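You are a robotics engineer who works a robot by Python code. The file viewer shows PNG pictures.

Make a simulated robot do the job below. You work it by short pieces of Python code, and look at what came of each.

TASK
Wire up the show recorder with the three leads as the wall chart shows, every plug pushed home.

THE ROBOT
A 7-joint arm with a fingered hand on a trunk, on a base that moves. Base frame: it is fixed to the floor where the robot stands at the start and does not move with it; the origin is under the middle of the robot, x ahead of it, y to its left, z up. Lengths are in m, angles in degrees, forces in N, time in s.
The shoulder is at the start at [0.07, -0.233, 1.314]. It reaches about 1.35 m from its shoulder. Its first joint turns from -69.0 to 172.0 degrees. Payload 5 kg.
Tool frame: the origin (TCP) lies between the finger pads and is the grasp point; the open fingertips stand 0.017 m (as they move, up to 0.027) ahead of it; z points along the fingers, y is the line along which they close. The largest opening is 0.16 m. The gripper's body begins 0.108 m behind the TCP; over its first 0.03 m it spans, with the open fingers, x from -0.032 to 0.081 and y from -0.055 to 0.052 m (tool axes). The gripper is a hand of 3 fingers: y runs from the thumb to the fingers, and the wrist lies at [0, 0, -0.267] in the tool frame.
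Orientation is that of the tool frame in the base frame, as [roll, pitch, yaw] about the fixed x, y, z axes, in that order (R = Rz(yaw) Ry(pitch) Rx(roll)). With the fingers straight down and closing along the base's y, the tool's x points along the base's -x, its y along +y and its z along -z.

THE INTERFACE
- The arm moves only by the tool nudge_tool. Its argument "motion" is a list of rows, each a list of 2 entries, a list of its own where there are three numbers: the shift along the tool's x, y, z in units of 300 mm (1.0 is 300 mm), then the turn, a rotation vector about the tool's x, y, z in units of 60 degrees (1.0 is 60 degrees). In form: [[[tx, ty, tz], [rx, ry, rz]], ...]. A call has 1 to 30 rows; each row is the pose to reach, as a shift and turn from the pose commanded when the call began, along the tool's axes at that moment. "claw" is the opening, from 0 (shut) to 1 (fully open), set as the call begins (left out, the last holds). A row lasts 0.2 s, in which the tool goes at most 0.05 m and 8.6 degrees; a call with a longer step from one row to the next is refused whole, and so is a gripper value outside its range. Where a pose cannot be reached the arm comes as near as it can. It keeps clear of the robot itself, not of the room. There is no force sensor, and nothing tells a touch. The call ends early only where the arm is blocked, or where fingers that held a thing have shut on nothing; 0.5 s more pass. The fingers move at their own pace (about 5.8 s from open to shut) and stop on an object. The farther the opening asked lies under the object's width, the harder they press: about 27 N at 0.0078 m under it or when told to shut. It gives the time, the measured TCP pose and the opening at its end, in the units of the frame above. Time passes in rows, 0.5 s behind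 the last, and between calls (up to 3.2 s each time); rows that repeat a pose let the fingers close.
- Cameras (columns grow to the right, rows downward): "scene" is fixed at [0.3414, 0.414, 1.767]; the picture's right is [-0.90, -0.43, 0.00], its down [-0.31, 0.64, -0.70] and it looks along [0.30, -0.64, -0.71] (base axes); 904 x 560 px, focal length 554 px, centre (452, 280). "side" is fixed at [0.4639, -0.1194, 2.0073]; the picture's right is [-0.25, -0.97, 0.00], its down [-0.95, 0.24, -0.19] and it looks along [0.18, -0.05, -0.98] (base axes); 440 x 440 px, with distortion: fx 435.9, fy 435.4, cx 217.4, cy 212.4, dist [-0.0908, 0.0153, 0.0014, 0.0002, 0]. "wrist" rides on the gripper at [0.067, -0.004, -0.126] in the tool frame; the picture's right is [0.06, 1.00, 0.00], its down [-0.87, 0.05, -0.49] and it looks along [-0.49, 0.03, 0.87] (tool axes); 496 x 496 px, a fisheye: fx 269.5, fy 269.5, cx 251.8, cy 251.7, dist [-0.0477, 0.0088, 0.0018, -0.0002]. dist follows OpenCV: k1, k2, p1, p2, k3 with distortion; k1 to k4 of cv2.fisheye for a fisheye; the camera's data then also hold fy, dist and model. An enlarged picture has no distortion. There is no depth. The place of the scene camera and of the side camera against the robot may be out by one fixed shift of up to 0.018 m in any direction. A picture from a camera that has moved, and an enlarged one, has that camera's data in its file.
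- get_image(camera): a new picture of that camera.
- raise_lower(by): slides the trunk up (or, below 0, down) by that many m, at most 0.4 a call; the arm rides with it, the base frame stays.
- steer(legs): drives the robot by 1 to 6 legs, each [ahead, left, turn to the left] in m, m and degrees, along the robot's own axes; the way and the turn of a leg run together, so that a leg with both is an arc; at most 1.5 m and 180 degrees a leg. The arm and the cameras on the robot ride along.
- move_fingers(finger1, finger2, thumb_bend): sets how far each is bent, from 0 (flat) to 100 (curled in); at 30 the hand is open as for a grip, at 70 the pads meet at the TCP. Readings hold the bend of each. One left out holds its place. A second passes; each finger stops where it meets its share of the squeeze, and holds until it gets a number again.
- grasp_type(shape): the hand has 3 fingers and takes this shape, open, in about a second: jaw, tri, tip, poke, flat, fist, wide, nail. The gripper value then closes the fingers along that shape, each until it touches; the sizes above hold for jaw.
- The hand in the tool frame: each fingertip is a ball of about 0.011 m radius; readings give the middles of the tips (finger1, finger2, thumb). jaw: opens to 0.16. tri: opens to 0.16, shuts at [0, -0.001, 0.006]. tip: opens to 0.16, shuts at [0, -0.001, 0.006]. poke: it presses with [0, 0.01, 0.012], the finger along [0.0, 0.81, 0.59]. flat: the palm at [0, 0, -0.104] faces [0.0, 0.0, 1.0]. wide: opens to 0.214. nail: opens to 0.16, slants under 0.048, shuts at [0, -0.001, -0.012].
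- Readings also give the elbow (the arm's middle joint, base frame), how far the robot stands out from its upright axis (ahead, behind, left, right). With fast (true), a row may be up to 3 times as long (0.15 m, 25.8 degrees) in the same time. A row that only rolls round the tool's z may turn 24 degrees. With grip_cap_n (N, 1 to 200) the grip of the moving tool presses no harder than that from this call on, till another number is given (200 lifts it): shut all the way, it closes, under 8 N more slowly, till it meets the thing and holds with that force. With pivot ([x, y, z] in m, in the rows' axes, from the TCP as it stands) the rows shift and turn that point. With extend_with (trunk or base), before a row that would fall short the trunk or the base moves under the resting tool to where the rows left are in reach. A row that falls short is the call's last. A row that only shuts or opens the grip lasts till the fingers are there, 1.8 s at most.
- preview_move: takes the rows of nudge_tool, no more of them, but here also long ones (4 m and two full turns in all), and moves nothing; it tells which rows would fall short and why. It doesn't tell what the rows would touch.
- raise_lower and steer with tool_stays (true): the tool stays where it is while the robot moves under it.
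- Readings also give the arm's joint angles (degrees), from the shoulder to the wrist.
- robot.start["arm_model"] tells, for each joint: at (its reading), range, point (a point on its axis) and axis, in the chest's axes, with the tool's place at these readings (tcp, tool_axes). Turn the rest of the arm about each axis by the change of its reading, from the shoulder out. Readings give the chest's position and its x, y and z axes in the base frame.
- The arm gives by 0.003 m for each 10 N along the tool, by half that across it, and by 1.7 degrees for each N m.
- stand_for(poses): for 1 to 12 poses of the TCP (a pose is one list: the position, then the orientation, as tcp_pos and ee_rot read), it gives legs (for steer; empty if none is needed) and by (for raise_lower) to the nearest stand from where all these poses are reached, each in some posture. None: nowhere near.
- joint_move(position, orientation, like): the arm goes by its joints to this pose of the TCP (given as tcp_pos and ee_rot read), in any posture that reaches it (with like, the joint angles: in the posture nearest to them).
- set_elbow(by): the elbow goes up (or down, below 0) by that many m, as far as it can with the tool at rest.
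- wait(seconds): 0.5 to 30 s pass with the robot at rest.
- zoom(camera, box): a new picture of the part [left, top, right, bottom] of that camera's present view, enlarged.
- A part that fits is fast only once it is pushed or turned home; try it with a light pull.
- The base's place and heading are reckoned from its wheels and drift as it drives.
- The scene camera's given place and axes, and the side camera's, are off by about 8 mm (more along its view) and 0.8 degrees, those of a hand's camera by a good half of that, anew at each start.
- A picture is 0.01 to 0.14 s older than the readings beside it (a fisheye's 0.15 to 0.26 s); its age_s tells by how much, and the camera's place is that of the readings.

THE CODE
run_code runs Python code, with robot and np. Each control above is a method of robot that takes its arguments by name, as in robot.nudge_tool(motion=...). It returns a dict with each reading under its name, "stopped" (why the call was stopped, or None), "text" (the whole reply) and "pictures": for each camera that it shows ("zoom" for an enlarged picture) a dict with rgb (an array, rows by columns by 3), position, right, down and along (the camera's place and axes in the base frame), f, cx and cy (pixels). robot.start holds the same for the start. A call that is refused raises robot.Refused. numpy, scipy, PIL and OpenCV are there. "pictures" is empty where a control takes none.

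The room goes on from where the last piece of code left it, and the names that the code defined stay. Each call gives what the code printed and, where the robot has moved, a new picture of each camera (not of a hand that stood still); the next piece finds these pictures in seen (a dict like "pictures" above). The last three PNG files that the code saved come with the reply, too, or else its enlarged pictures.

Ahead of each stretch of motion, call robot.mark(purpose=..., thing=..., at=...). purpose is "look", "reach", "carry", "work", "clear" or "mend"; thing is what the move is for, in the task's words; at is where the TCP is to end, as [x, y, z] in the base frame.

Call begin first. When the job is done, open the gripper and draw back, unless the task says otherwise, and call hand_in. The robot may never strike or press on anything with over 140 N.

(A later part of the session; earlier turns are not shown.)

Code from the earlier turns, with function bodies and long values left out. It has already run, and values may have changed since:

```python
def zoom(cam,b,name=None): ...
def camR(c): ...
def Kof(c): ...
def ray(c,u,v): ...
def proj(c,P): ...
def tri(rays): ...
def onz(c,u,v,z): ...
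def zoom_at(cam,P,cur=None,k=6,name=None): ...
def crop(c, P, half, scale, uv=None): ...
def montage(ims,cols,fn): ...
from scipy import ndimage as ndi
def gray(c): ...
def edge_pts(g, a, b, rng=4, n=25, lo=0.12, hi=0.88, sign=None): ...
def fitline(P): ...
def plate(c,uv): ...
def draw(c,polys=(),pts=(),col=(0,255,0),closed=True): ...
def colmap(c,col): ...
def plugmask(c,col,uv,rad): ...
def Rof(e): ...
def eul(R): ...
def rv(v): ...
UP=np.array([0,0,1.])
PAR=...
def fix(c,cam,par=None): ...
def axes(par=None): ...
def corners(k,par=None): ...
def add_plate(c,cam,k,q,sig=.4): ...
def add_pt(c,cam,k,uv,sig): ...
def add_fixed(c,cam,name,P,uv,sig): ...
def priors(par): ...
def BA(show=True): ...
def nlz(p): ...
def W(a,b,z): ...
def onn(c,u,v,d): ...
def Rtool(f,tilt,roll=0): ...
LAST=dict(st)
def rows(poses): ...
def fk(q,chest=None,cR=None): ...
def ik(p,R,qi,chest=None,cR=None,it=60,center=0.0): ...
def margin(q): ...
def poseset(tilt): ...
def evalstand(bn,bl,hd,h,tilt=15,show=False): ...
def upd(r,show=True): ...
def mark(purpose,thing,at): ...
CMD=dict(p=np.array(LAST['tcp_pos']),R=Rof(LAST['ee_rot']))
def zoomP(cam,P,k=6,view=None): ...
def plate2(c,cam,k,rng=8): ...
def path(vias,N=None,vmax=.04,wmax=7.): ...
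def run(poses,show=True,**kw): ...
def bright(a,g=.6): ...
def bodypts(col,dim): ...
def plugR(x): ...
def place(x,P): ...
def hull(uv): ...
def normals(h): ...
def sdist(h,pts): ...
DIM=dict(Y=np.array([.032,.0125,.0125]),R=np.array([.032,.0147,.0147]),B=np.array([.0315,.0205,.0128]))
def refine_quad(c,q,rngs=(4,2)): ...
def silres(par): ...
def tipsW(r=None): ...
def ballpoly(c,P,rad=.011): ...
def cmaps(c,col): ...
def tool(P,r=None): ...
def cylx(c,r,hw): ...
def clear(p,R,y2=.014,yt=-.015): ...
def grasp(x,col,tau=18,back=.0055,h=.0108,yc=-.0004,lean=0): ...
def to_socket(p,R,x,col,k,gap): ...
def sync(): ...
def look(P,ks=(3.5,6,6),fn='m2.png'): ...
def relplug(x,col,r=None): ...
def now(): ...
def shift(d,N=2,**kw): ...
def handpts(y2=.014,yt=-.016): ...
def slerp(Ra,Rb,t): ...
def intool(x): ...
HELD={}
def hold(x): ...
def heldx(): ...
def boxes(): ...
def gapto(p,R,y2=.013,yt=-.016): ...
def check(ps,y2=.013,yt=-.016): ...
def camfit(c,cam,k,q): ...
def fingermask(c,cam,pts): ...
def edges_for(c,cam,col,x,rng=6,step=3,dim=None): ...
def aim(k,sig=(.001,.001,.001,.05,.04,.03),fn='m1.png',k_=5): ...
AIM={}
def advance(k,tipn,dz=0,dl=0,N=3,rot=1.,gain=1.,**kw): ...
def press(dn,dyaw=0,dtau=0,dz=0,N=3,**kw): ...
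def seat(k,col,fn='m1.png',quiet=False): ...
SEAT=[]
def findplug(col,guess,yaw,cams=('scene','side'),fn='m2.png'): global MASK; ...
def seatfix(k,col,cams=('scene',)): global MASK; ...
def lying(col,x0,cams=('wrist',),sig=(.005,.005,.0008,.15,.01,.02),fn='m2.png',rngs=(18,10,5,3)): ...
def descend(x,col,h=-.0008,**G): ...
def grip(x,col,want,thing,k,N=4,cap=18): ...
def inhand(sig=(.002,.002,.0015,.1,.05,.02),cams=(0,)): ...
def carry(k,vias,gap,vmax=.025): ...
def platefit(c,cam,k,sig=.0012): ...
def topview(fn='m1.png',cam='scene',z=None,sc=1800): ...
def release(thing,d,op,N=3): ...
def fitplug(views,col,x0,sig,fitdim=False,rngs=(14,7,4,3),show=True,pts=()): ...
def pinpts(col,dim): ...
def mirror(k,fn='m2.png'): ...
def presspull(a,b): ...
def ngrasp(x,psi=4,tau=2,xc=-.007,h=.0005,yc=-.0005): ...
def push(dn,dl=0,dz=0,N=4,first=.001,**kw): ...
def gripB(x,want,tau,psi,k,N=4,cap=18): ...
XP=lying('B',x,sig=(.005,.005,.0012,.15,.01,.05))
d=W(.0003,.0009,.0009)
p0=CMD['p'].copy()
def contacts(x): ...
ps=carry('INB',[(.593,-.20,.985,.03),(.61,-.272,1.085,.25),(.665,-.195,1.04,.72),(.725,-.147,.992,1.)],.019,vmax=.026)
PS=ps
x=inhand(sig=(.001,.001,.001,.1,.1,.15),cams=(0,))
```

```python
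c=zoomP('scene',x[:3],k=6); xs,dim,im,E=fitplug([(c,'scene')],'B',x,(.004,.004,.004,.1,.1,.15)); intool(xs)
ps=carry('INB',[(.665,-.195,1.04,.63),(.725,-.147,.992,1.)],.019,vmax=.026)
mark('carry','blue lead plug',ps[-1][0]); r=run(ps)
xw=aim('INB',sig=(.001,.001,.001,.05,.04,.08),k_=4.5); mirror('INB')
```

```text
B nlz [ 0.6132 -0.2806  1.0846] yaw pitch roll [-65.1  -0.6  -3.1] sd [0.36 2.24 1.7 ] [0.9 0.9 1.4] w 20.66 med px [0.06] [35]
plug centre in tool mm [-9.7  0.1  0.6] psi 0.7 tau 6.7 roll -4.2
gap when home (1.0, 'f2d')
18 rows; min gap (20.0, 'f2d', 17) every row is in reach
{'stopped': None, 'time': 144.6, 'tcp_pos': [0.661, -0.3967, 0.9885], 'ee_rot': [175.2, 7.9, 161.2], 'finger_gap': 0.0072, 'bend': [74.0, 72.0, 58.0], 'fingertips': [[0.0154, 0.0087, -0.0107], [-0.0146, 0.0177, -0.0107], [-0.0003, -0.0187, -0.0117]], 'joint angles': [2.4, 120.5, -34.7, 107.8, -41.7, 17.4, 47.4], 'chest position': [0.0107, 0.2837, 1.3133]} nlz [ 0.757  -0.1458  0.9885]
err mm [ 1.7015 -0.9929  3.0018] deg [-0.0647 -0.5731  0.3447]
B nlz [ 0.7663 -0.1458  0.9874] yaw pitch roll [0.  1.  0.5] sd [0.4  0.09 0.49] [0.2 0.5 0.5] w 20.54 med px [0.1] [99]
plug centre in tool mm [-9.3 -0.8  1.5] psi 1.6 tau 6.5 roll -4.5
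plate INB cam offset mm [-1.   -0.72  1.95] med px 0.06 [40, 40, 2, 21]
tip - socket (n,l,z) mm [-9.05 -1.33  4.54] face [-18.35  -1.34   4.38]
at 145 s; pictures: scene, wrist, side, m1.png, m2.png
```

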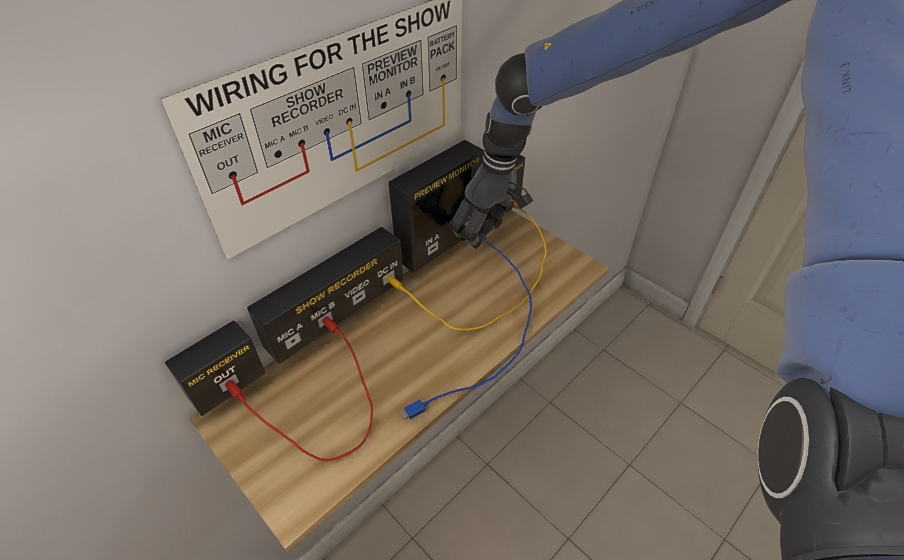

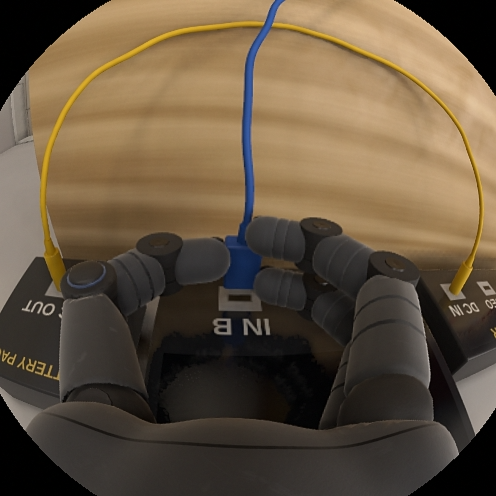

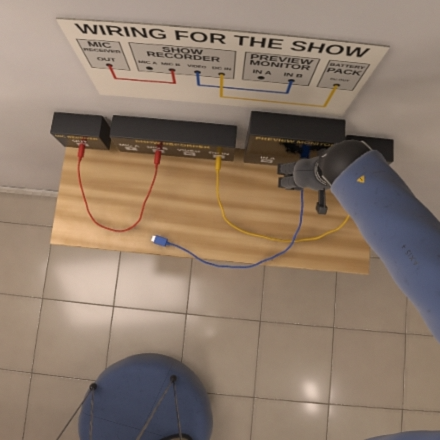

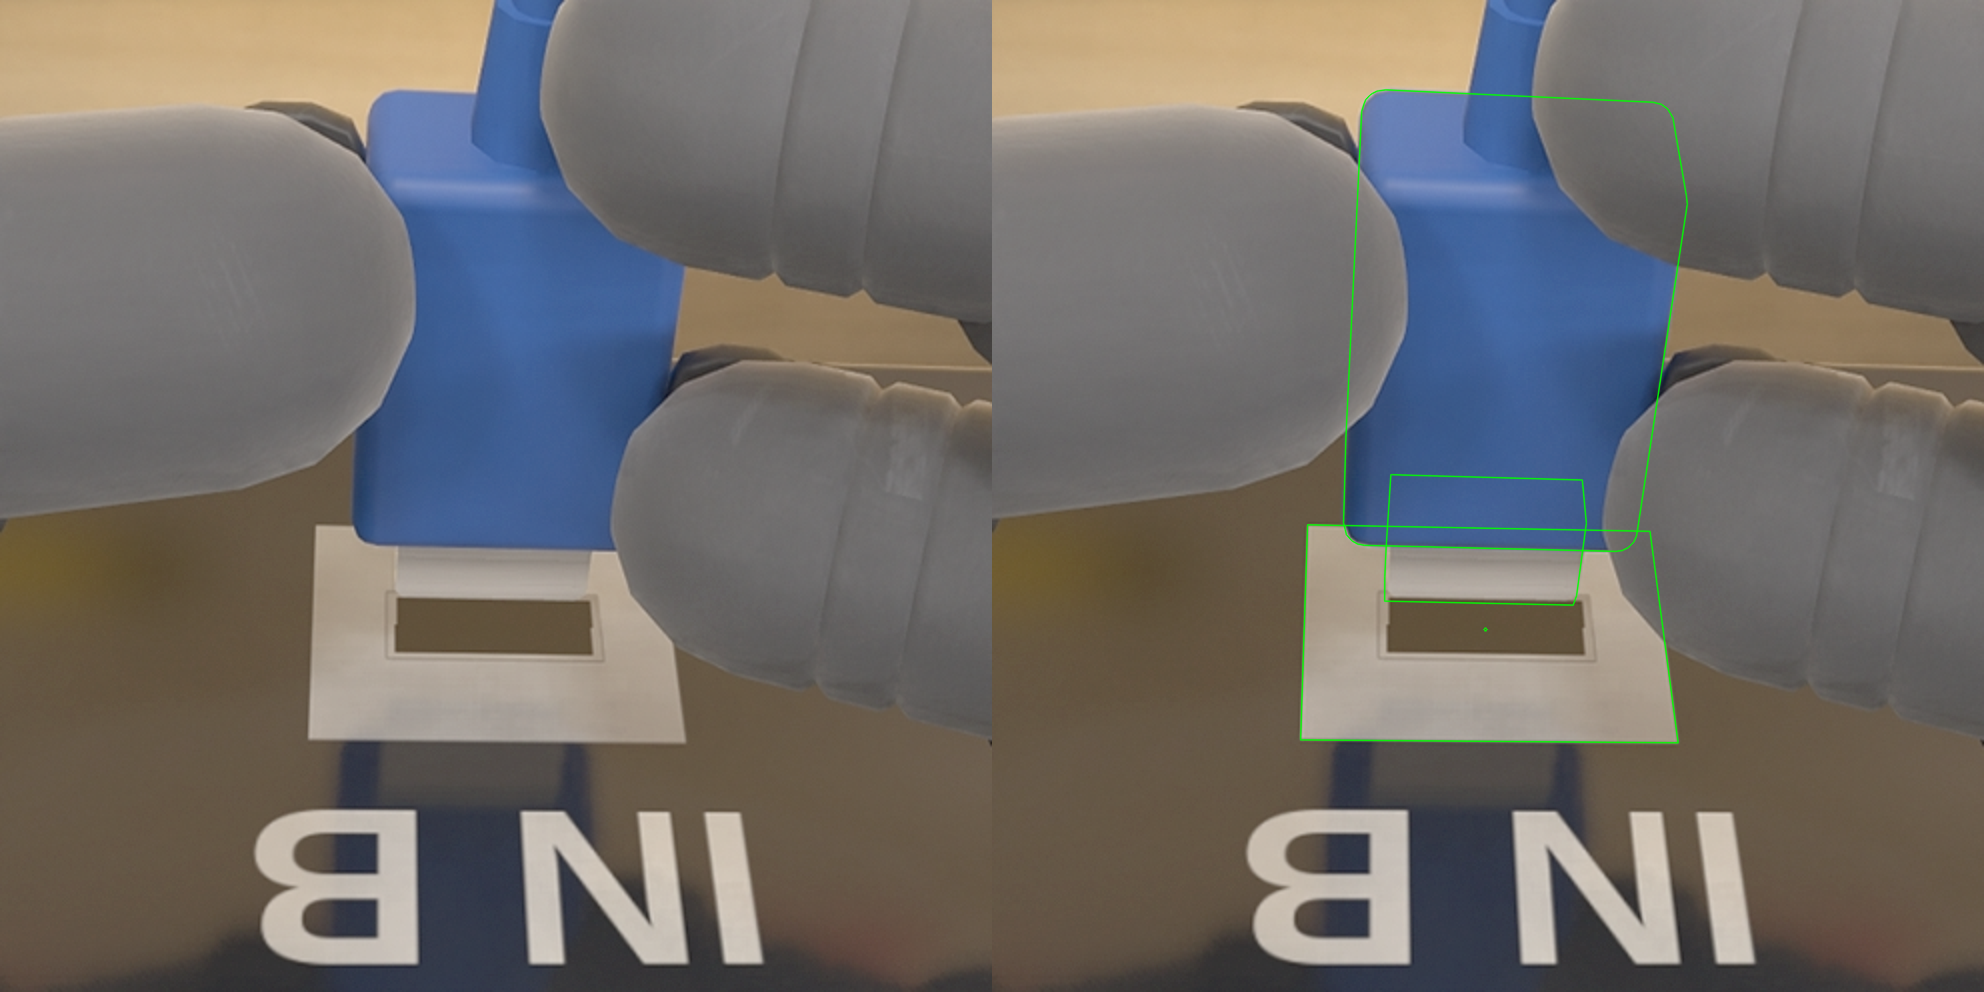

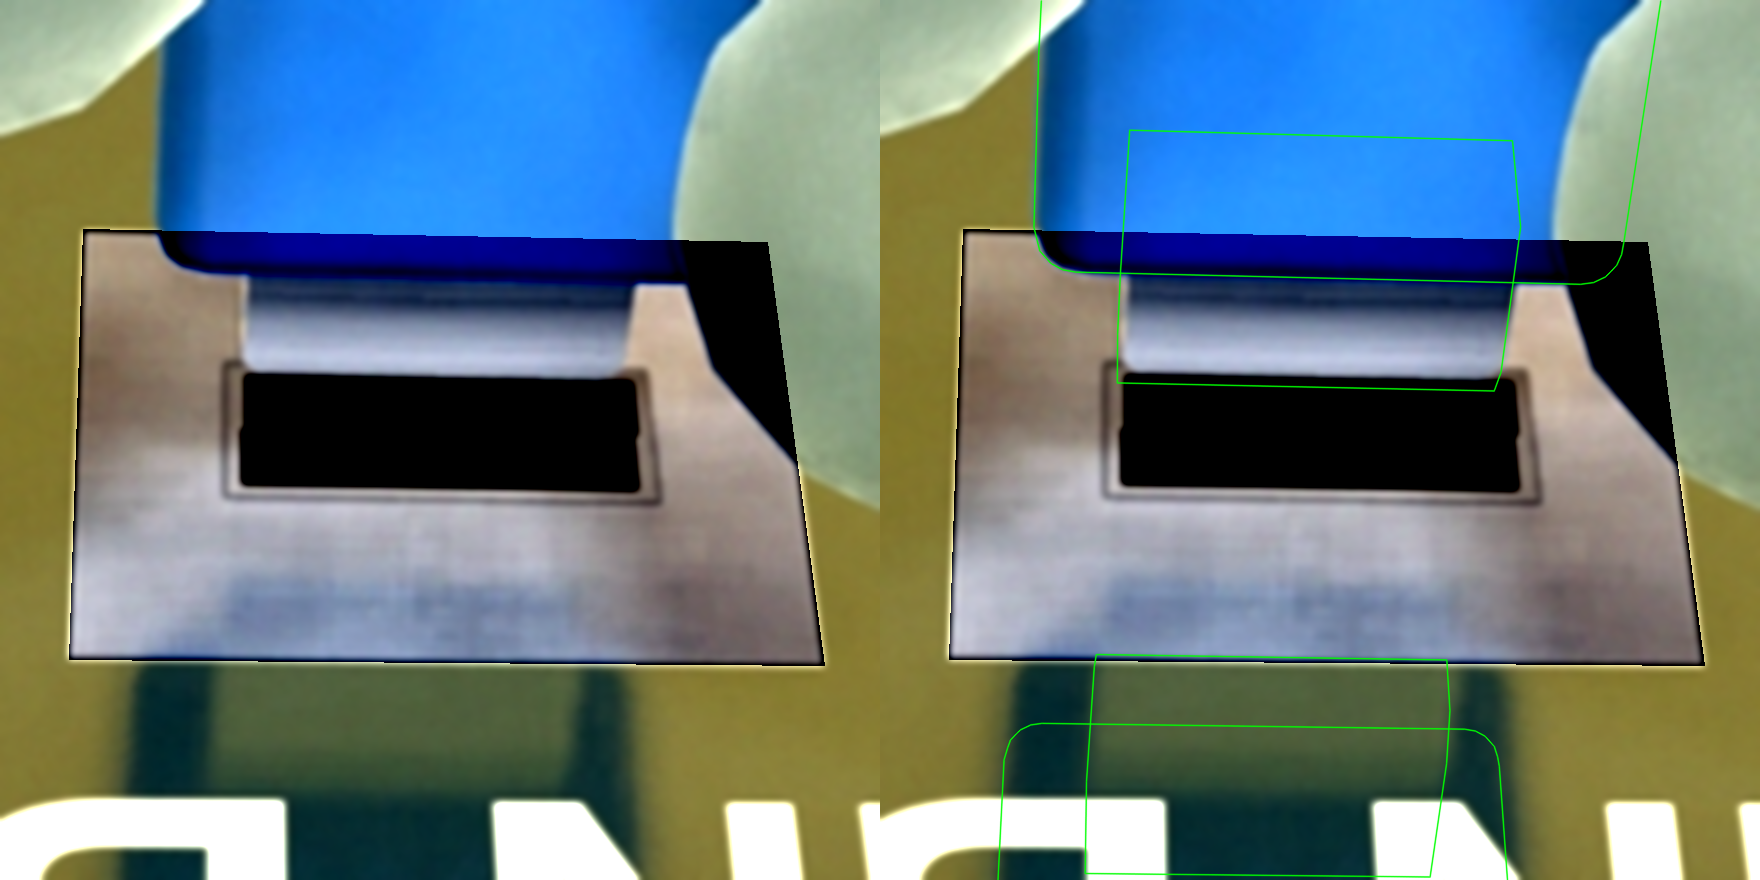

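```python
def profB(k,fn='m2.png'):
    """rectified view of the plate plane, 20 px per mm"""
    n,l=axes(); fc=fix(AIM['c'],'wrist'); fc['position']=fc['position']+AIM['d']
    zs=np.arange(.026,-.014,-.00005); ls=np.arange(.018,-.018,-.00005)
    P=PAR[k]+zs[:,None,None]*UP+ls[None,:,None]*l; q=proj(fc,P.reshape(-1,3))
    im=np.stack([ndi.map_coordinates(fc['rgb'][...,i].astype(float),[q[:,1]-.5,q[:,0]-.5],order=1) for i in range(3)],-1).reshape(len(zs),len(ls),3)
    return zs,ls,im,fc
def onplate(fc,P,k):
    n,l=axes(); o=fc['position']; t=((PAR[k]-o)@n)/((P-o)@n); return nlz(o+t*(P-o)-PAR[k])[1:]*1000
zs,ls,im,fc=profB('INB')
pr=im[:,(ls<.002)&(ls>-.006)].mean(1)
for z,v in list(zip(zs,pr))[::8]: print(round(z*1000,1),np.round(v,1),round(v[2]-v[0],1))
n,l=axes(); mir=lambda P:P-2*((P-PAR['INB'])@n)*n
L=DIM['B'][0]/2
for s in(0,.001,.002,.003,.004):
    x2=xw.copy(); u=AIM['tip']-fc['position']; u/=np.linalg.norm(u); x2[:3]+=s*u
    t=place(x2,np.array([L+.0089,0,0])); ro=place(x2,np.array([L,0,.00225]))
    print(s,nlz(t-PAR['INB'])*1000,'tip',onplate(fc,t,'INB'),'mtip',onplate(fc,mir(t),'INB'),'mroot',onplate(fc,mir(ro),'INB'))
from PIL import Image
o=bright(im.astype(np.uint8),.6).copy(); o[np.argmin(abs(zs)),::6]=[255,0,0]; o[::6,np.argmin(abs(ls))]=[255,0,0]; Image.fromarray(o).save('m2.png')
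```

```text
26.0 [40.1 42.9 53.5] 13.4
25.6 [39.8 42.8 53.6] 13.8
25.2 [39.3 42.1 53.3] 14.0
24.8 [39.4 42.4 53.3] 13.8
24.4 [39.3 42.4 53.2] 13.8
24.0 [39.2 42.4 53. ] 13.8
23.6 [39.3 42.1 53.2] 14.0
23.2 [39.  41.8 52.8] 13.8
22.8 [39.  42.2 53. ] 13.9
22.4 [38.8 42.1 52.6] 13.8
22.0 [38.7 41.8 52.3] 13.6
21.6 [39.4 42.  52.2] 12.8
21.2 [39.4 42.1 51.9] 12.4
20.8 [39.2 41.8 51.1] 11.9
20.4 [39.4 41.9 50.9] 11.5
20.0 [39.5 41.6 50.4] 10.9
19.6 [39.6 41.4 49.9] 10.3
19.2 [39.5 41.5 49.6] 10.1
18.8 [39.7 41.6 49.4] 9.7
18.4 [39.4 41.4 49. ] 9.6
18.0 [39.2 41.  48.5] 9.3
17.6 [39.2 40.7 47.3] 8.1
17.2 [32.3 33.  38.3] 6.1
16.8 [37.9 37.7 39.8] 1.9
16.4 [40.4 38.9 39.2] -1.1
16.0 [42.2 40.2 39.5] -2.7
15.6 [44.1 41.7 40.4] -3.6
15.2 [47.2 43.7 41.4] -5.8
14.8 [49.1 44.9 42.1] -7.0
14.4 [49.9 45.6 42.3] -7.6
14.0 [49.9 45.2 42.2] -7.6
13.6 [50.  45.5 42.4] -7.6
13.2 [50.1 45.6 42.4] -7.7
12.8 [50.4 46.1 42.8] -7.6
12.4 [50.5 46.1 42.9] -7.6
12.0 [50.5 46.1 42.9] -7.6
11.6 [50.2 45.6 42.4] -7.9
11.2 [74.1 68.6 64.1] -10.0
10.8 [143.  135.  127.9] -15.1
10.4 [142.5 134.2 126.5] -16.0
10.0 [141.2 132.8 125. ] -16.1
9.6 [141.7 133.2 125.1] -16.6
9.2 [141.2 132.5 124.5] -16.7
8.8 [140.3 131.9 123.9] -16.4
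8.4 [138.6 130.5 122.4] -16.3
8.0 [140.1 131.8 123.8] -16.3
7.6 [142.  133.1 124.2] -17.7
7.2 [146.1 135.8 125.3] -20.8
6.8 [148.8 137.5 126.2] -22.6
6.4 [150.8 139.  127. ] -23.7
6.0 [151.1 139.  126.5] -24.6
5.6 [151.7 139.4 126.5] -25.2
5.2 [152.3 139.7 126.7] -25.5
4.8 [153.4 140.6 127.7] -25.8
4.4 [154.7 141.9 128.4] -26.2
4.0 [156.  143.2 129.8] -26.1
3.6 [158.5 145.6 132.2] -26.3
3.2 [140.3 127.  113. ] -27.2
2.8 [162.1 148.  132. ] -30.1
2.4 [81.5 67.4 50.6] -30.9
2.0 [64.2 50.4 33. ] -31.2
1.6 [63.9 50.1 32.5] -31.4
1.2 [64.1 50.2 32.4] -31.7
0.8 [63.9 50.1 32.1] -31.8
0.4 [63.9 49.8 31.9] -32.0
-0.0 [64.  49.9 31.8] -32.1
-0.4 [64.  49.9 31.9] -32.1
-0.8 [64.3 49.9 31.9] -32.3
-1.2 [64.3 50.1 32. ] -32.4
-1.6 [64.5 50.3 32.3] -32.2
-2.0 [64.3 50.2 32.1] -32.2
-2.4 [64.5 50.2 32.1] -32.3
-2.8 [62.4 48.6 31.1] -31.3
-3.2 [97.8 85.6 71.7] -26.1
-3.6 [153.5 142.9 132.8] -20.7
-4.0 [156.3 146.  136.4] -20.0
-4.4 [157.3 146.9 137.4] -19.9
-4.8 [152.7 142.5 133. ] -19.7
-5.2 [150.4 140.4 130.9] -19.5
-5.6 [145.6 135.9 126.4] -19.1
-6.0 [142.4 133.  123.6] -18.8
-6.4 [136.1 126.3 117.4] -18.6
-6.8 [127.3 118.  109.6] -17.7
-7.2 [118.  109.5 101.5] -16.5
-7.6 [115.6 107.3  99.5] -16.1
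-8.0 [117.7 109.6 101.7] -16.0
-8.4 [113.8 106.9 101.9] -11.9
-8.8 [81.1 83.1 97.2] 16.1
-9.2 [39.9 55.8 93.9] 54.0
-9.6 [ 38.1  61.4 110.6] 72.5
-10.0 [ 37.7  63.3 116.2] 78.4
-10.4 [ 37.6  63.9 117.2] 79.5
-10.8 [ 37.9  64.1 117.7] 79.9
-11.2 [ 37.7  64.3 118.3] 80.6
-11.6 [ 37.6  64.9 118.9] 81.3
-12.0 [ 37.7  64.7 118.5] 80.9
-12.4 [ 37.5  64.3 118.3] 80.9
-12.8 [ 37.6  64.2 118.4] 80.9
-13.2 [ 37.6  64.2 118. ] 80.5
-13.6 [ 37.5  63.8 117.5] 80.1
0 [-9.4496 -1.333   4.5377] tip [-0.3301 -4.4757] mtip [-2.2034 12.3596] mroot [-2.9479 20.7006]
0.001 [-8.727  -1.2566  3.8507] tip [-0.3304 -4.4732] mtip [-2.0692 11.1533] mroot [-2.8251 19.6054]
0.002 [-8.0044 -1.1801  3.1637] tip [-0.3306 -4.4709] mtip [-1.9336  9.9347] mroot [-2.7012 18.4998]
0.003 [-7.2817 -1.1037  2.4767] tip [-0.3309 -4.4685] mtip [-1.7966  8.7035] mroot [-2.5761 17.3835]
0.004 [-6.5591 -1.0272  1.7897] tip [-0.3311 -4.4662] mtip [-1.6582  7.4597] mroot [-2.4498 16.2563]
at 145 s; pictures: m2.png
```

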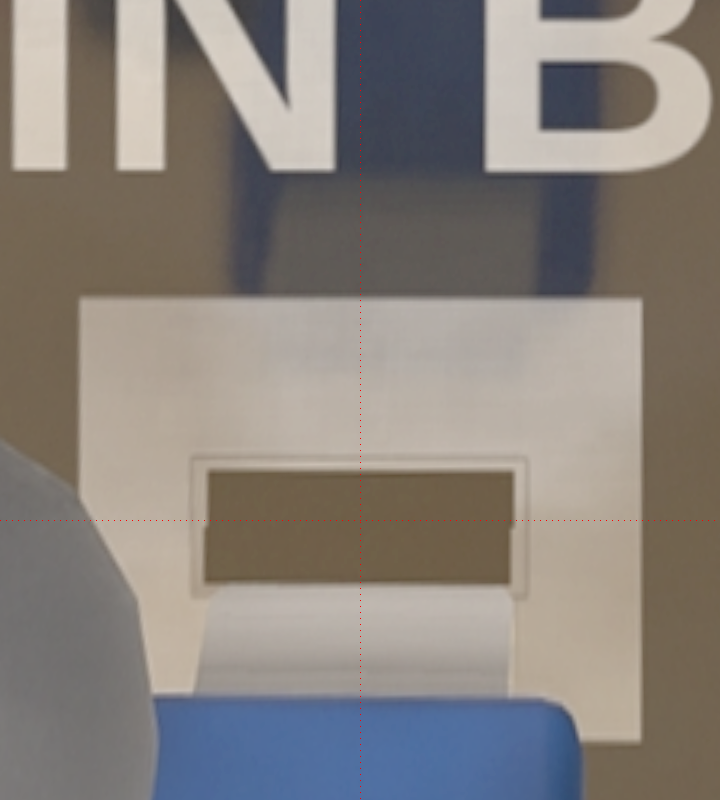

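```python
mark('work','blue lead plug into IN B',CMD['p']+W(.016,.001,-.0023))
p0=CMD['p'].copy(); r=run([(p0+W(*d),CMD['R']) for d in((.0013,.0006,-.0012),(.0027,.001,-.002),(.004,.001,-.002))])
def rect(k,fn='m2.png',pr_=False):
    zs,ls,im,fc=profB(k); o=bright(im.astype(np.uint8),.6).copy()
    g=ndi.gaussian_filter(im,(2,2,0)); e=np.clip(128+((g[...,2]-g[...,0])+24)*12,0,255).astype(np.uint8); e=np.stack([e]*3,-1)
    for a in(o,e):
        a[np.argmin(abs(zs)),::6]=[255,0,0]; a[::6,np.argmin(abs(ls))]=[255,0,0]
    montage([o,e],2,fn)
    if pr_:
        pr=im[:,(ls<.004)&(ls>-.005)].mean(1); print([(round(z*1000,1),int(v[0]),round(v[2]-v[0],1)) for z,v in list(zip(zs,pr))[120:700:8]])
    return fc
xw=aim('INB',sig=(.001,.001,.001,.05,.04,.08),k_=4.5); fc=rect('INB')
```

```text
{'stopped': None, 'time': 146.0, 'tcp_pos': [0.6665, -0.3949, 0.9865], 'ee_rot': [175.2, 7.9, 161.1], 'finger_gap': 0.0072, 'bend': [74.0, 72.0, 58.0], 'fingertips': [[0.0154, 0.0087, -0.0107], [-0.0146, 0.0177, -0.0107], [-0.0003, -0.0187, -0.0117]], 'joint angles': [1.8, 120.2, -34.1, 107.3, -41.9, 17.4, 47.3], 'chest position': [0.0106, 0.2838, 1.3133]} nlz [ 0.7615 -0.1422  0.9865]
err mm [2.25   1.585  3.0018] deg [-0.0652 -0.5731  0.2447]
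B nlz [ 0.7708 -0.1452  0.9863] yaw pitch roll [0.1 1.1 0.5] sd [0.4  0.09 0.49] [0.2 0.5 0.5] w 20.55 med px [0.1] [99]
plug centre in tool mm [-9.3 -0.8  1.6] psi 1.6 tau 6.6 roll -4.4
plate INB cam offset mm [-1.85  0.03  1.17] med px 0.06 [40, 40, 4, 20]
tip - socket (n,l,z) mm [-5.45  0.13  2.73] face [-14.75   0.12   2.56]
at 146 s; pictures: scene, wrist, side, m1.png, m2.png
```

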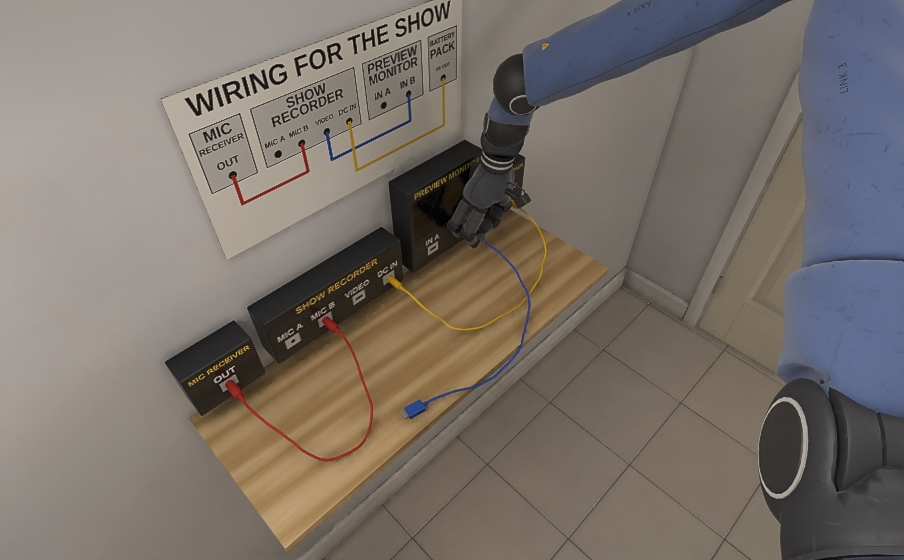

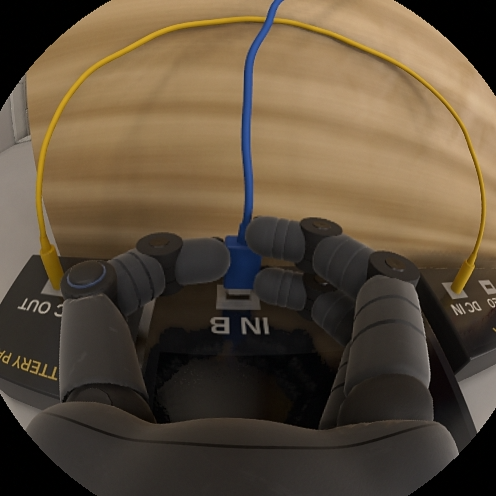

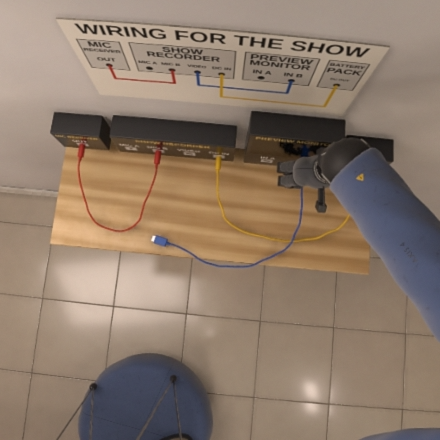

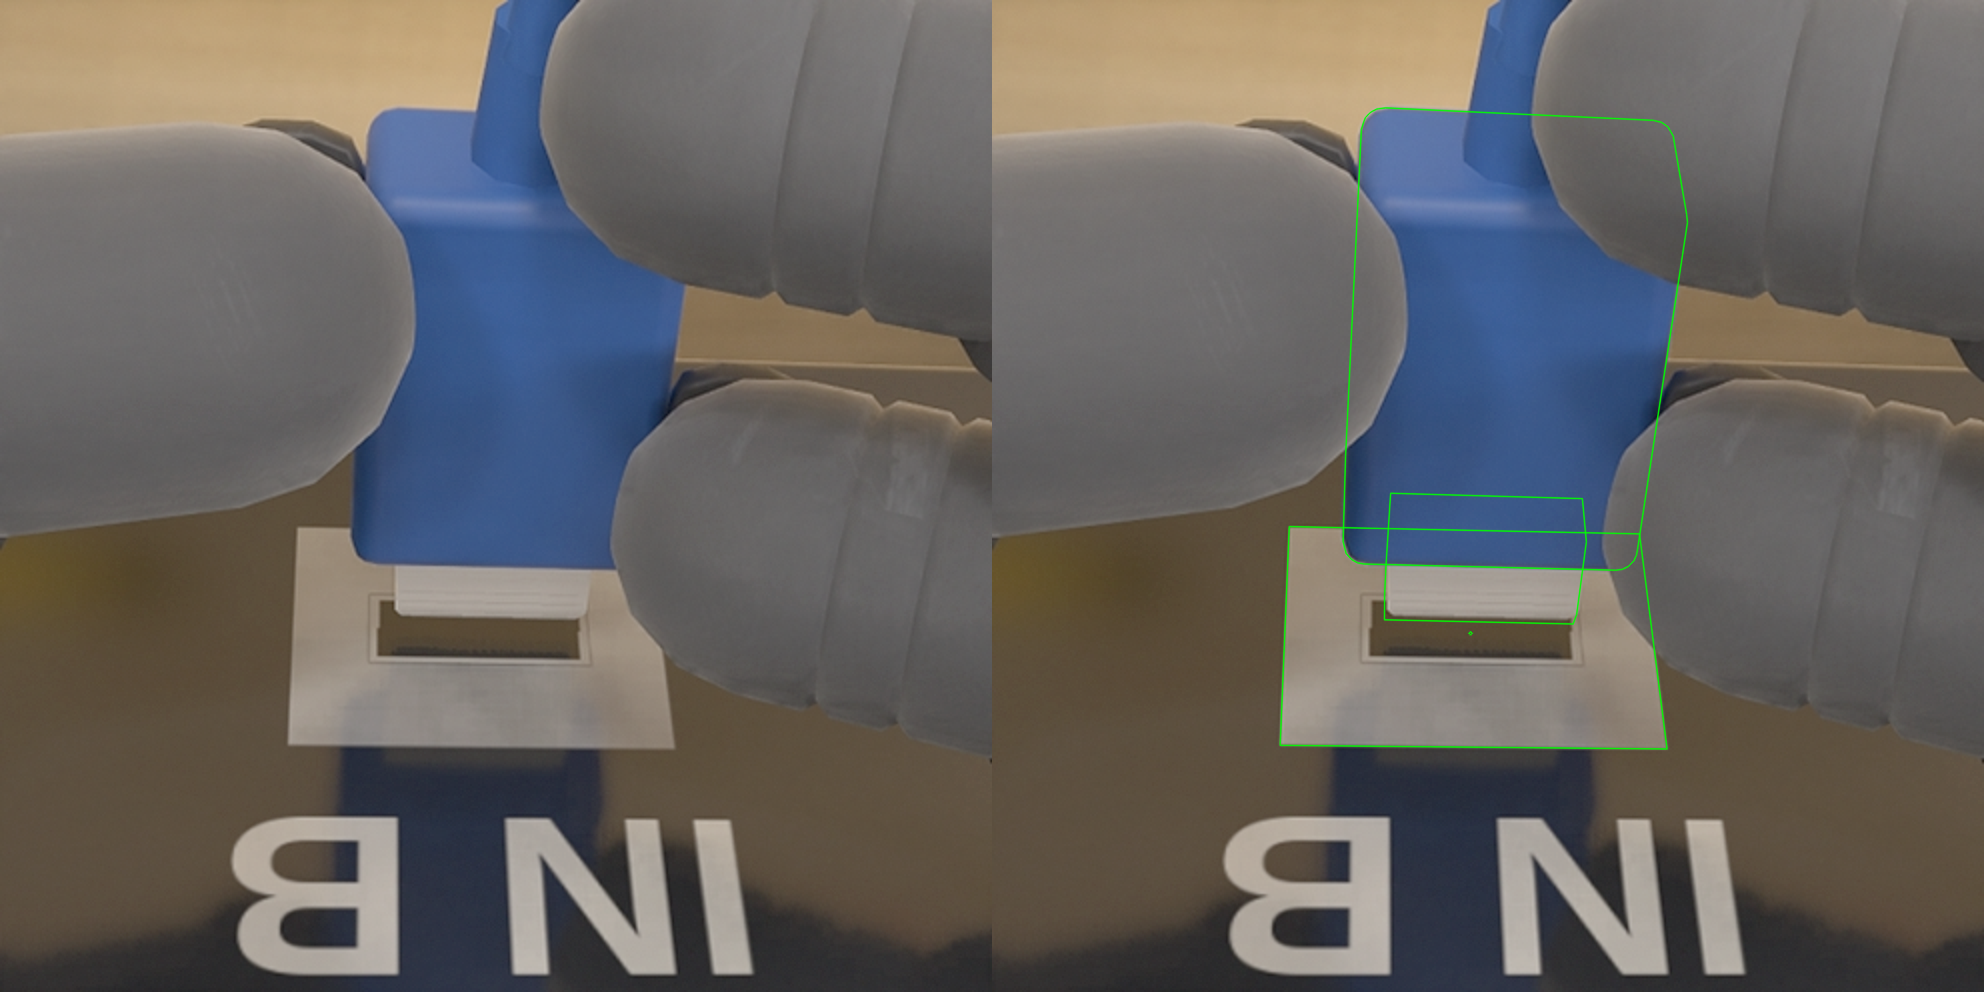

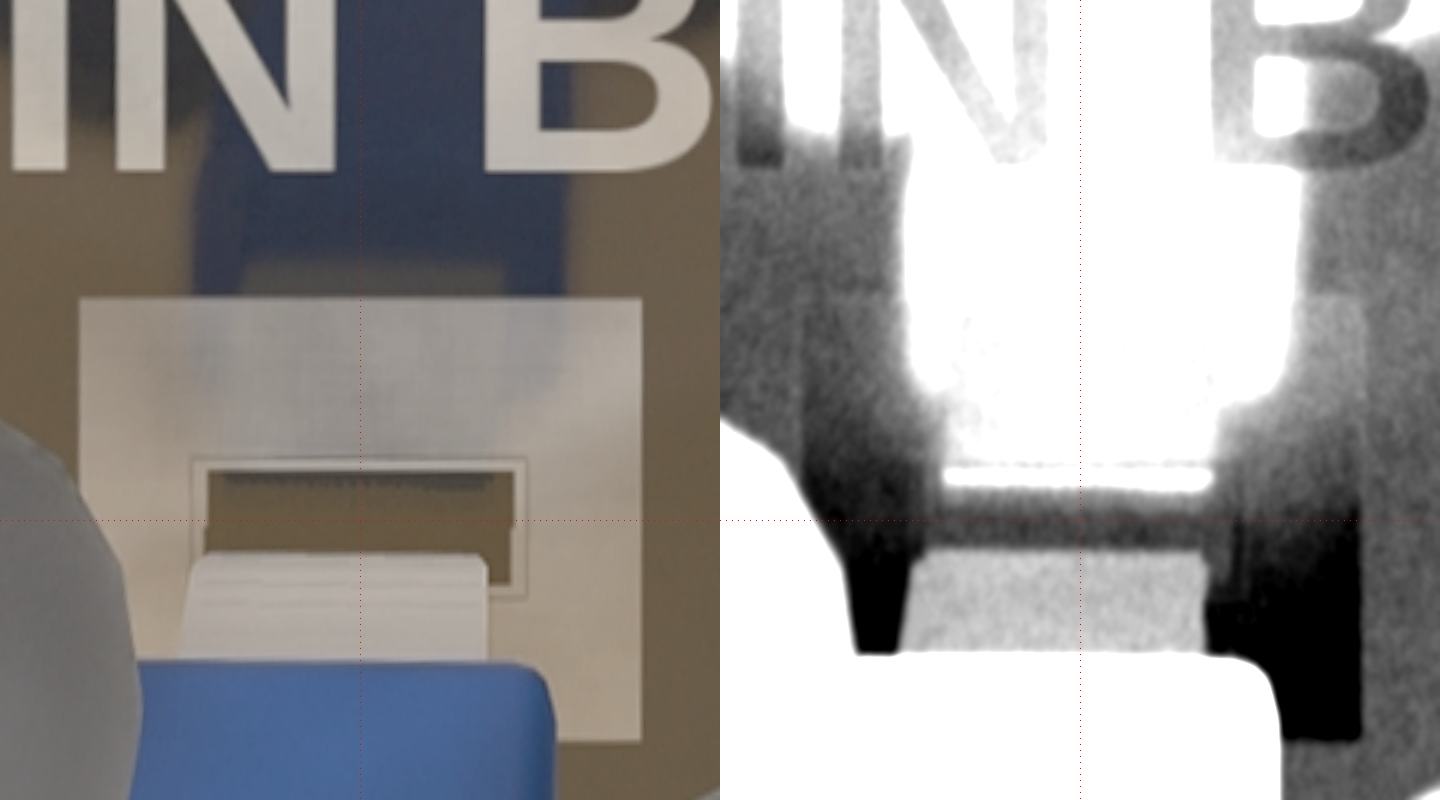

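```python
r=push(.012,dl=-.0005,dz=-.0004,N=4)
xw=aim('INB',sig=(.001,.001,.001,.05,.04,.08),k_=4.5); SEAT.clear(); seat('INB','B','m2.png')
```

```text
{'stopped': None, 'time': 147.5, 'tcp_pos': [0.6758, -0.4005, 0.9853], 'ee_rot': [175.2, 7.7, 161.1], 'finger_gap': 0.0028, 'bend': [79.0, 71.0, 59.0], 'fingertips': [[0.0145, -0.0004, -0.0158], [-0.0145, 0.0193, -0.0102], [0.0001, -0.0157, -0.0131]], 'joint angles': [0.3, 119.5, -32.3, 105.7, -42.7, 18.1, 46.8], 'chest position': [0.0103, 0.2838, 1.3133]} nlz [ 0.7722 -0.1443  0.9853]
err mm [0.9068 0.016  2.2018] deg [-0.     -0.384   0.2445]
B nlz [ 0.7801 -0.1456  0.9859] yaw pitch roll [-2.6  0.5  0.7] sd [0.56 0.19 0.55] [1.3 1.6 3. ] w 20.62 med px [0.33] [18]
plug centre in tool mm [-9.4 -1.   1.6] psi 4.3 tau 6.7 roll -4.6
plate INB cam offset mm [ 0.28 -0.35  0.3 ] med px 0.04 [40, 20, 0, 0]
tip - socket (n,l,z) mm [ 5.94 -1.88  1.16] face [-3.35 -1.46  1.09]
plate INB cam offset mm [ 0.26 -0.37  0.28] med px 0.04 [40, 20, 0, 0]
face - plate mm [-7.1  -6.95 -6.8 ] tcp [ 0.7708 -0.1454  0.987 ] cmd [ 0.7713 -0.1443  0.9831]
at 148 s; pictures: scene, wrist, side, m1.png, m2.png
```

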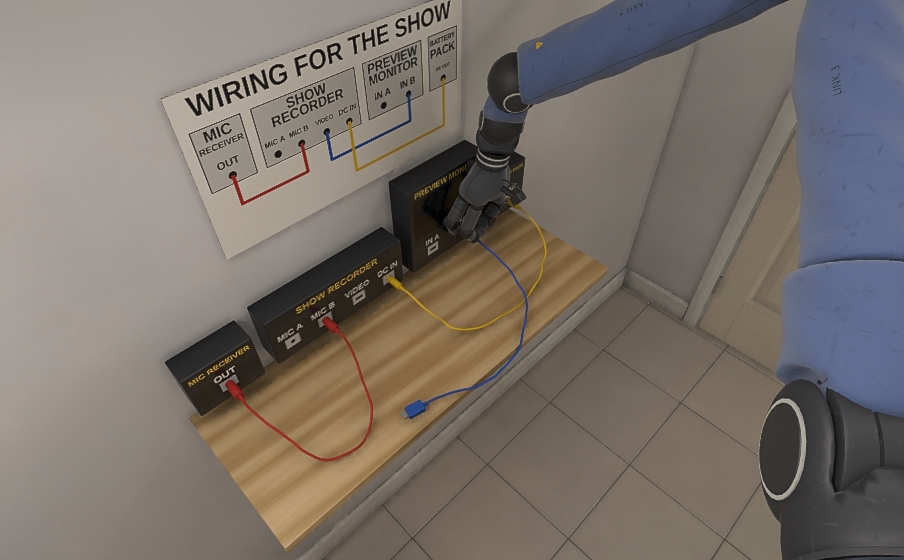

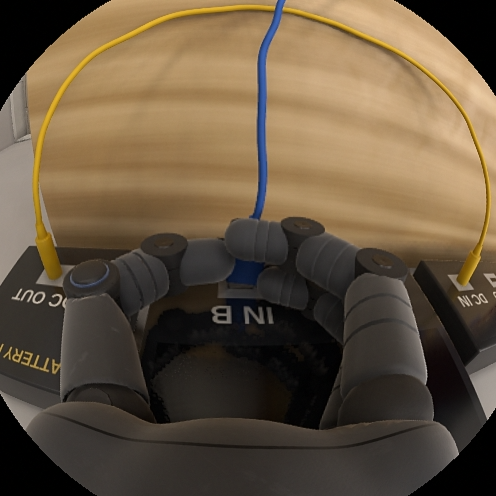

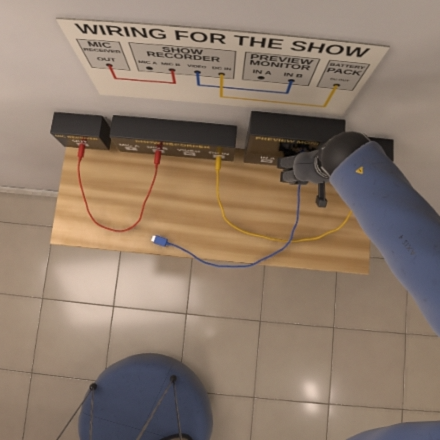

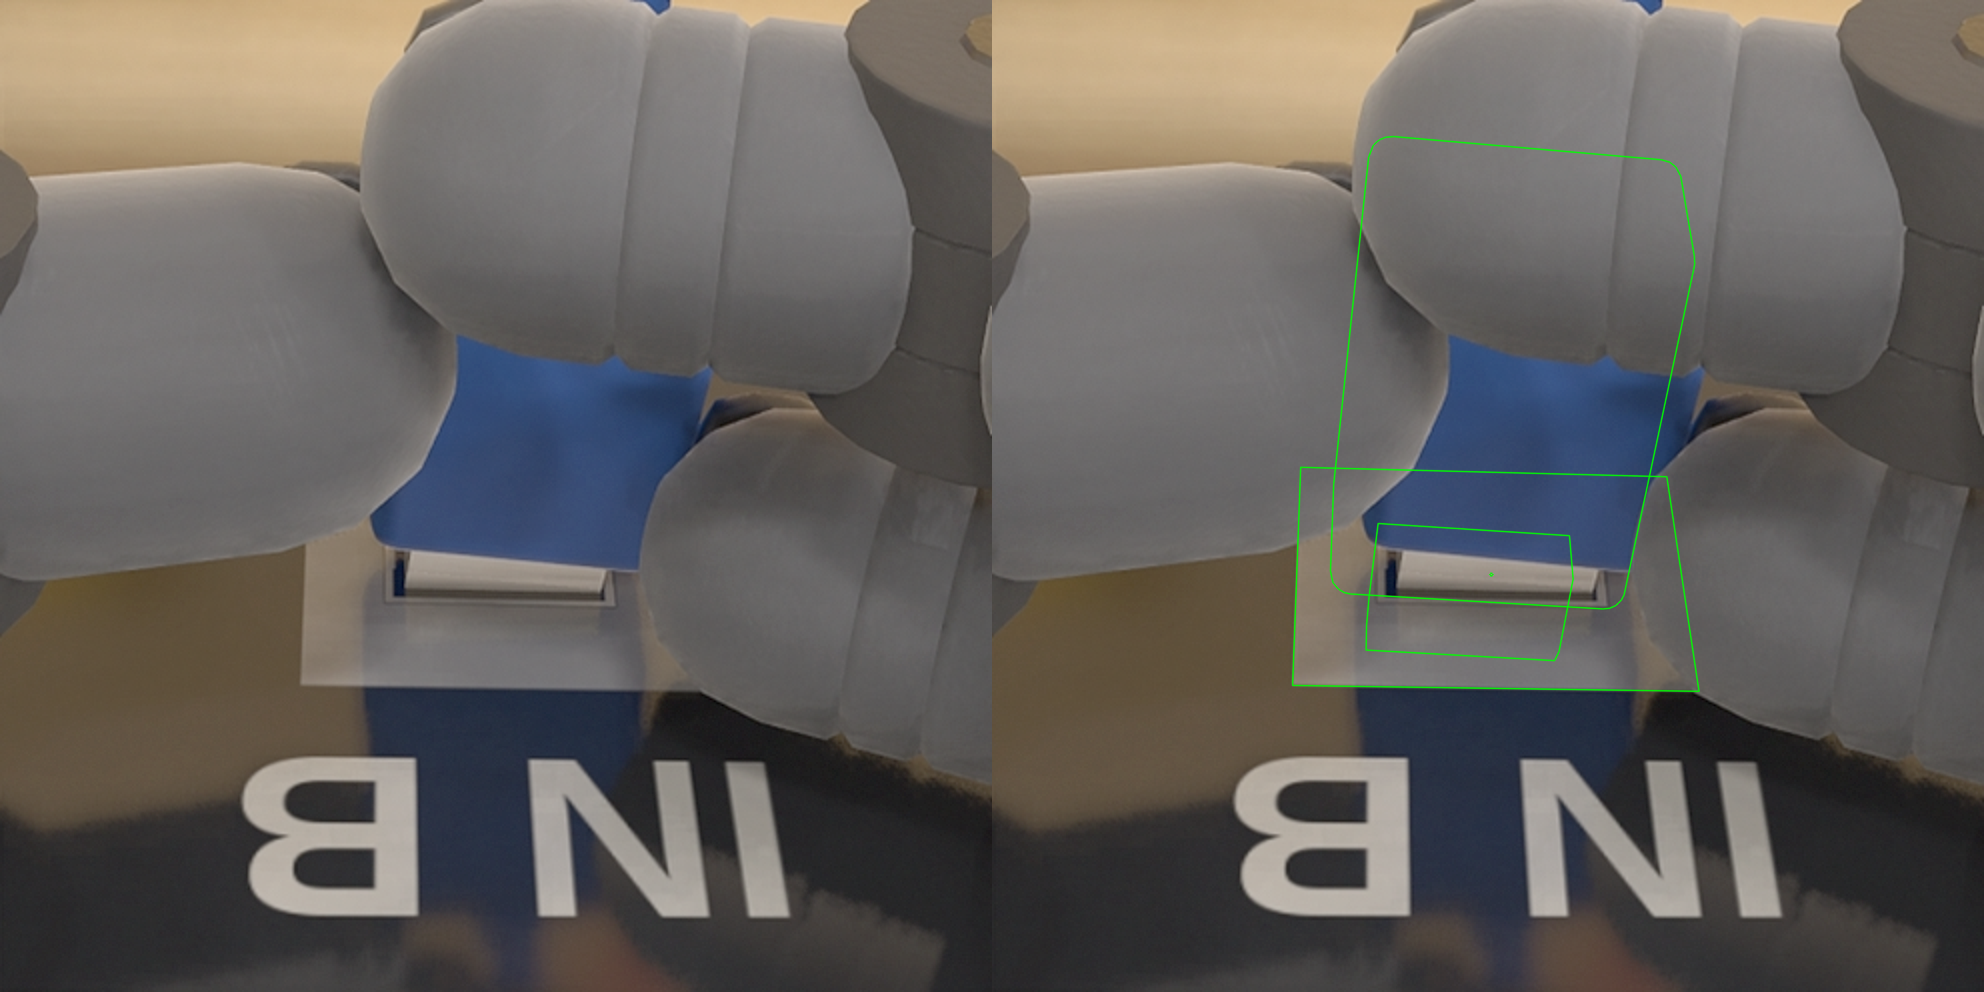

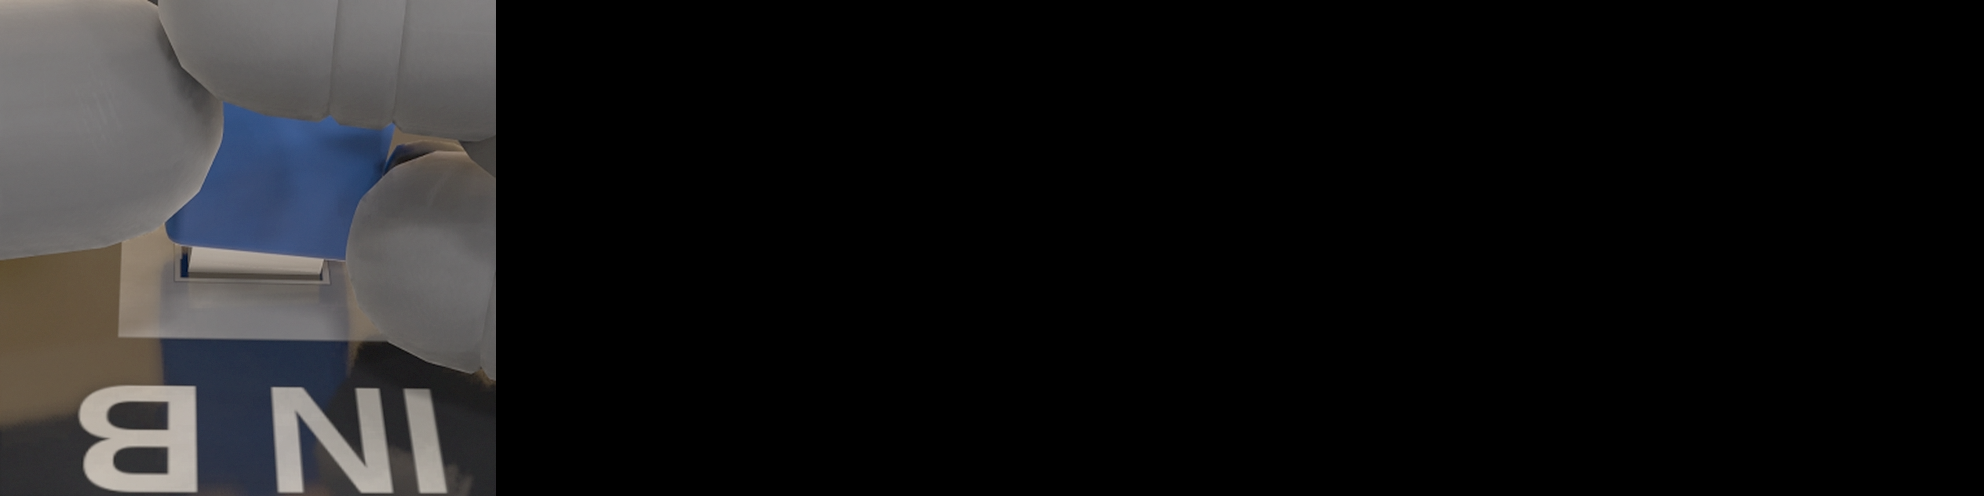

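```python
now(); x0=heldx(); n,l=axes()
a=zoomP('wrist',PAR['INB']-.012*n,k=6); b=zoomP('scene',x0[:3],k=6); c=zoomP('side',x0[:3],k=6)
montage([bright(crop(fix(a,'wrist'),None,248,1.6,uv=(248,248))['rgb'],.6),bright(crop(fix(b,'scene'),x0[:3],132,3)['rgb'],.5),bright(crop(fix(c,'side'),x0[:3],132,3)['rgb'],.5)],3,'m1.png')
fc=rect('INB','m2.png')
```

```text
at 148 s; pictures: m2.png
```

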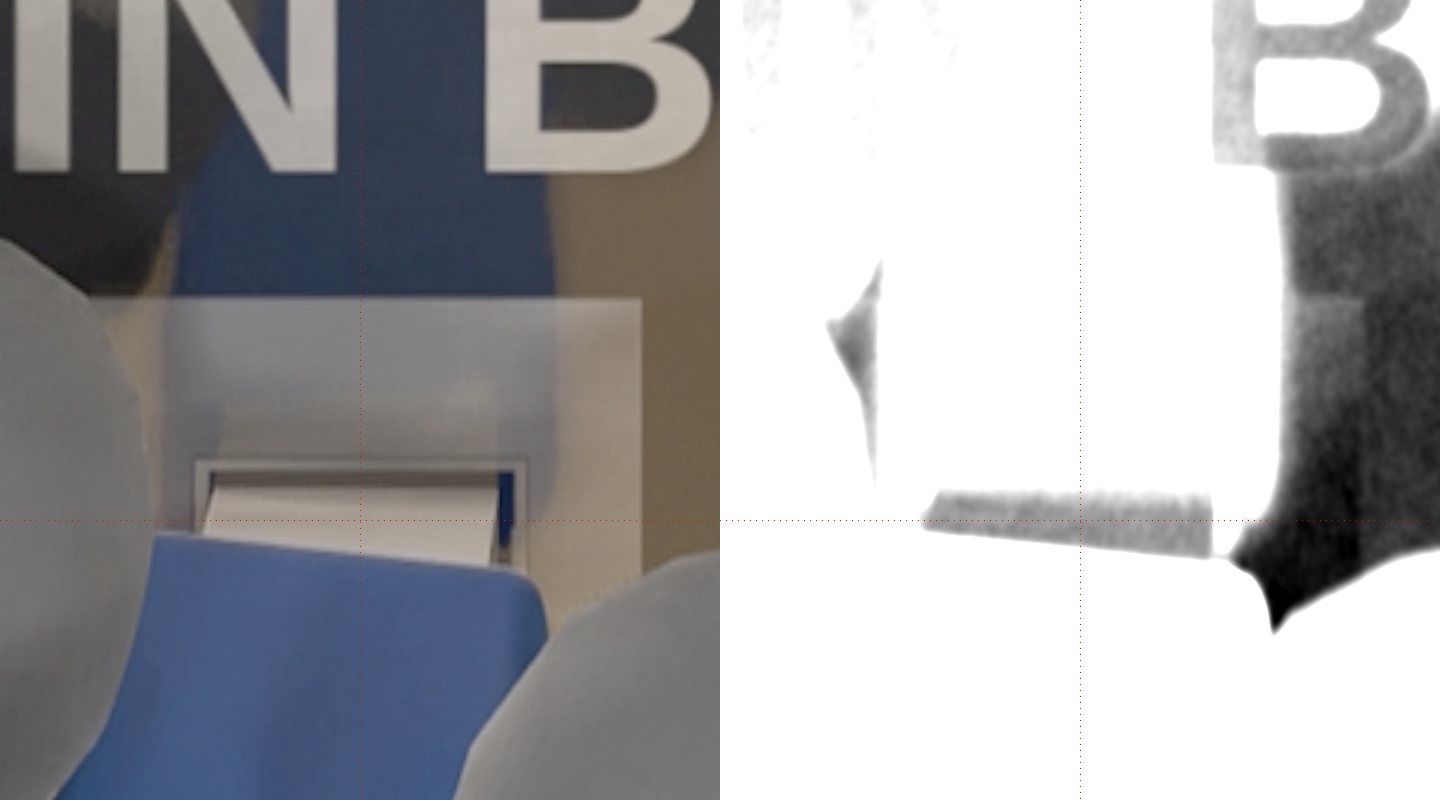

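View /tmp/m1.png

```text
The path /tmp/m1.png does not exist. Please provide a valid path.
```

```python
montage([bright(crop(fix(a,'wrist'),None,248,1.3,uv=(248,248))['rgb'],.6),bright(crop(fix(b,'scene'),x0[:3],107,3)['rgb'],.5),bright(crop(fix(c,'side'),x0[:3],107,3)['rgb'],.5)],3,'m1.png')
ims=[]
for pt in(0,8):
    xx=x0.copy(); xx[:3]+=W(-.0045,.0025,-.001-pt*.0003); xx[3]=PAR['yaw'][0]+np.radians(-6); xx[4]=np.radians(pt); xx[5]=0
    xx,dim,im,E=fitplug([(a,'wrist')],'B',xx,(.002,.002,.0005,.1,.02,.01),rngs=(18,10,5,3)); intool(xx); ims+=im
    print('tip',nlz(place(xx,np.array([.0157+.0089,0,0]))+AIM['d']-PAR['INB'])*1000); contacts(xx)
montage(ims,2,'m2.png')
```

```text
B nlz [ 0.7766 -0.1447  0.9853] yaw pitch roll [-5.8  0.1  0. ] sd [0.41 0.1  0.34] [0.4 0.8 0.4] w 20.62 med px [0.1] [75]
plug centre in tool mm [-5.8  0.   2.2] psi 7.6 tau 6.7 roll -5.7
tip [ 1.934  -2.2929  0.4123]
f1 [-22.   -4.7  15.1] dist 11.1
f2 [ 4.6 18.9 15. ] dist 12.4
th [ -5.5 -17.8  13. ] dist 10.3
B nlz [ 0.7777 -0.1446  0.983 ] yaw pitch roll [-5.9  8.  -0. ] sd [0.4  0.09 0.35] [0.4 0.8 0.4] w 20.64 med px [0.09] [74]
plug centre in tool mm [-6.7 -0.1  4.6] psi 6.9 tau -1.2 roll -5.8
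tip [ 2.8727 -2.1793  1.4708]
f1 [-20.5  -4.9  20.5] dist 15.3
f2 [ 5.8 18.6 16.7] dist 13.6
th [ -4.5 -18.   16.1] dist 12.8
at 148 s; pictures: m1.png, m2.png
```

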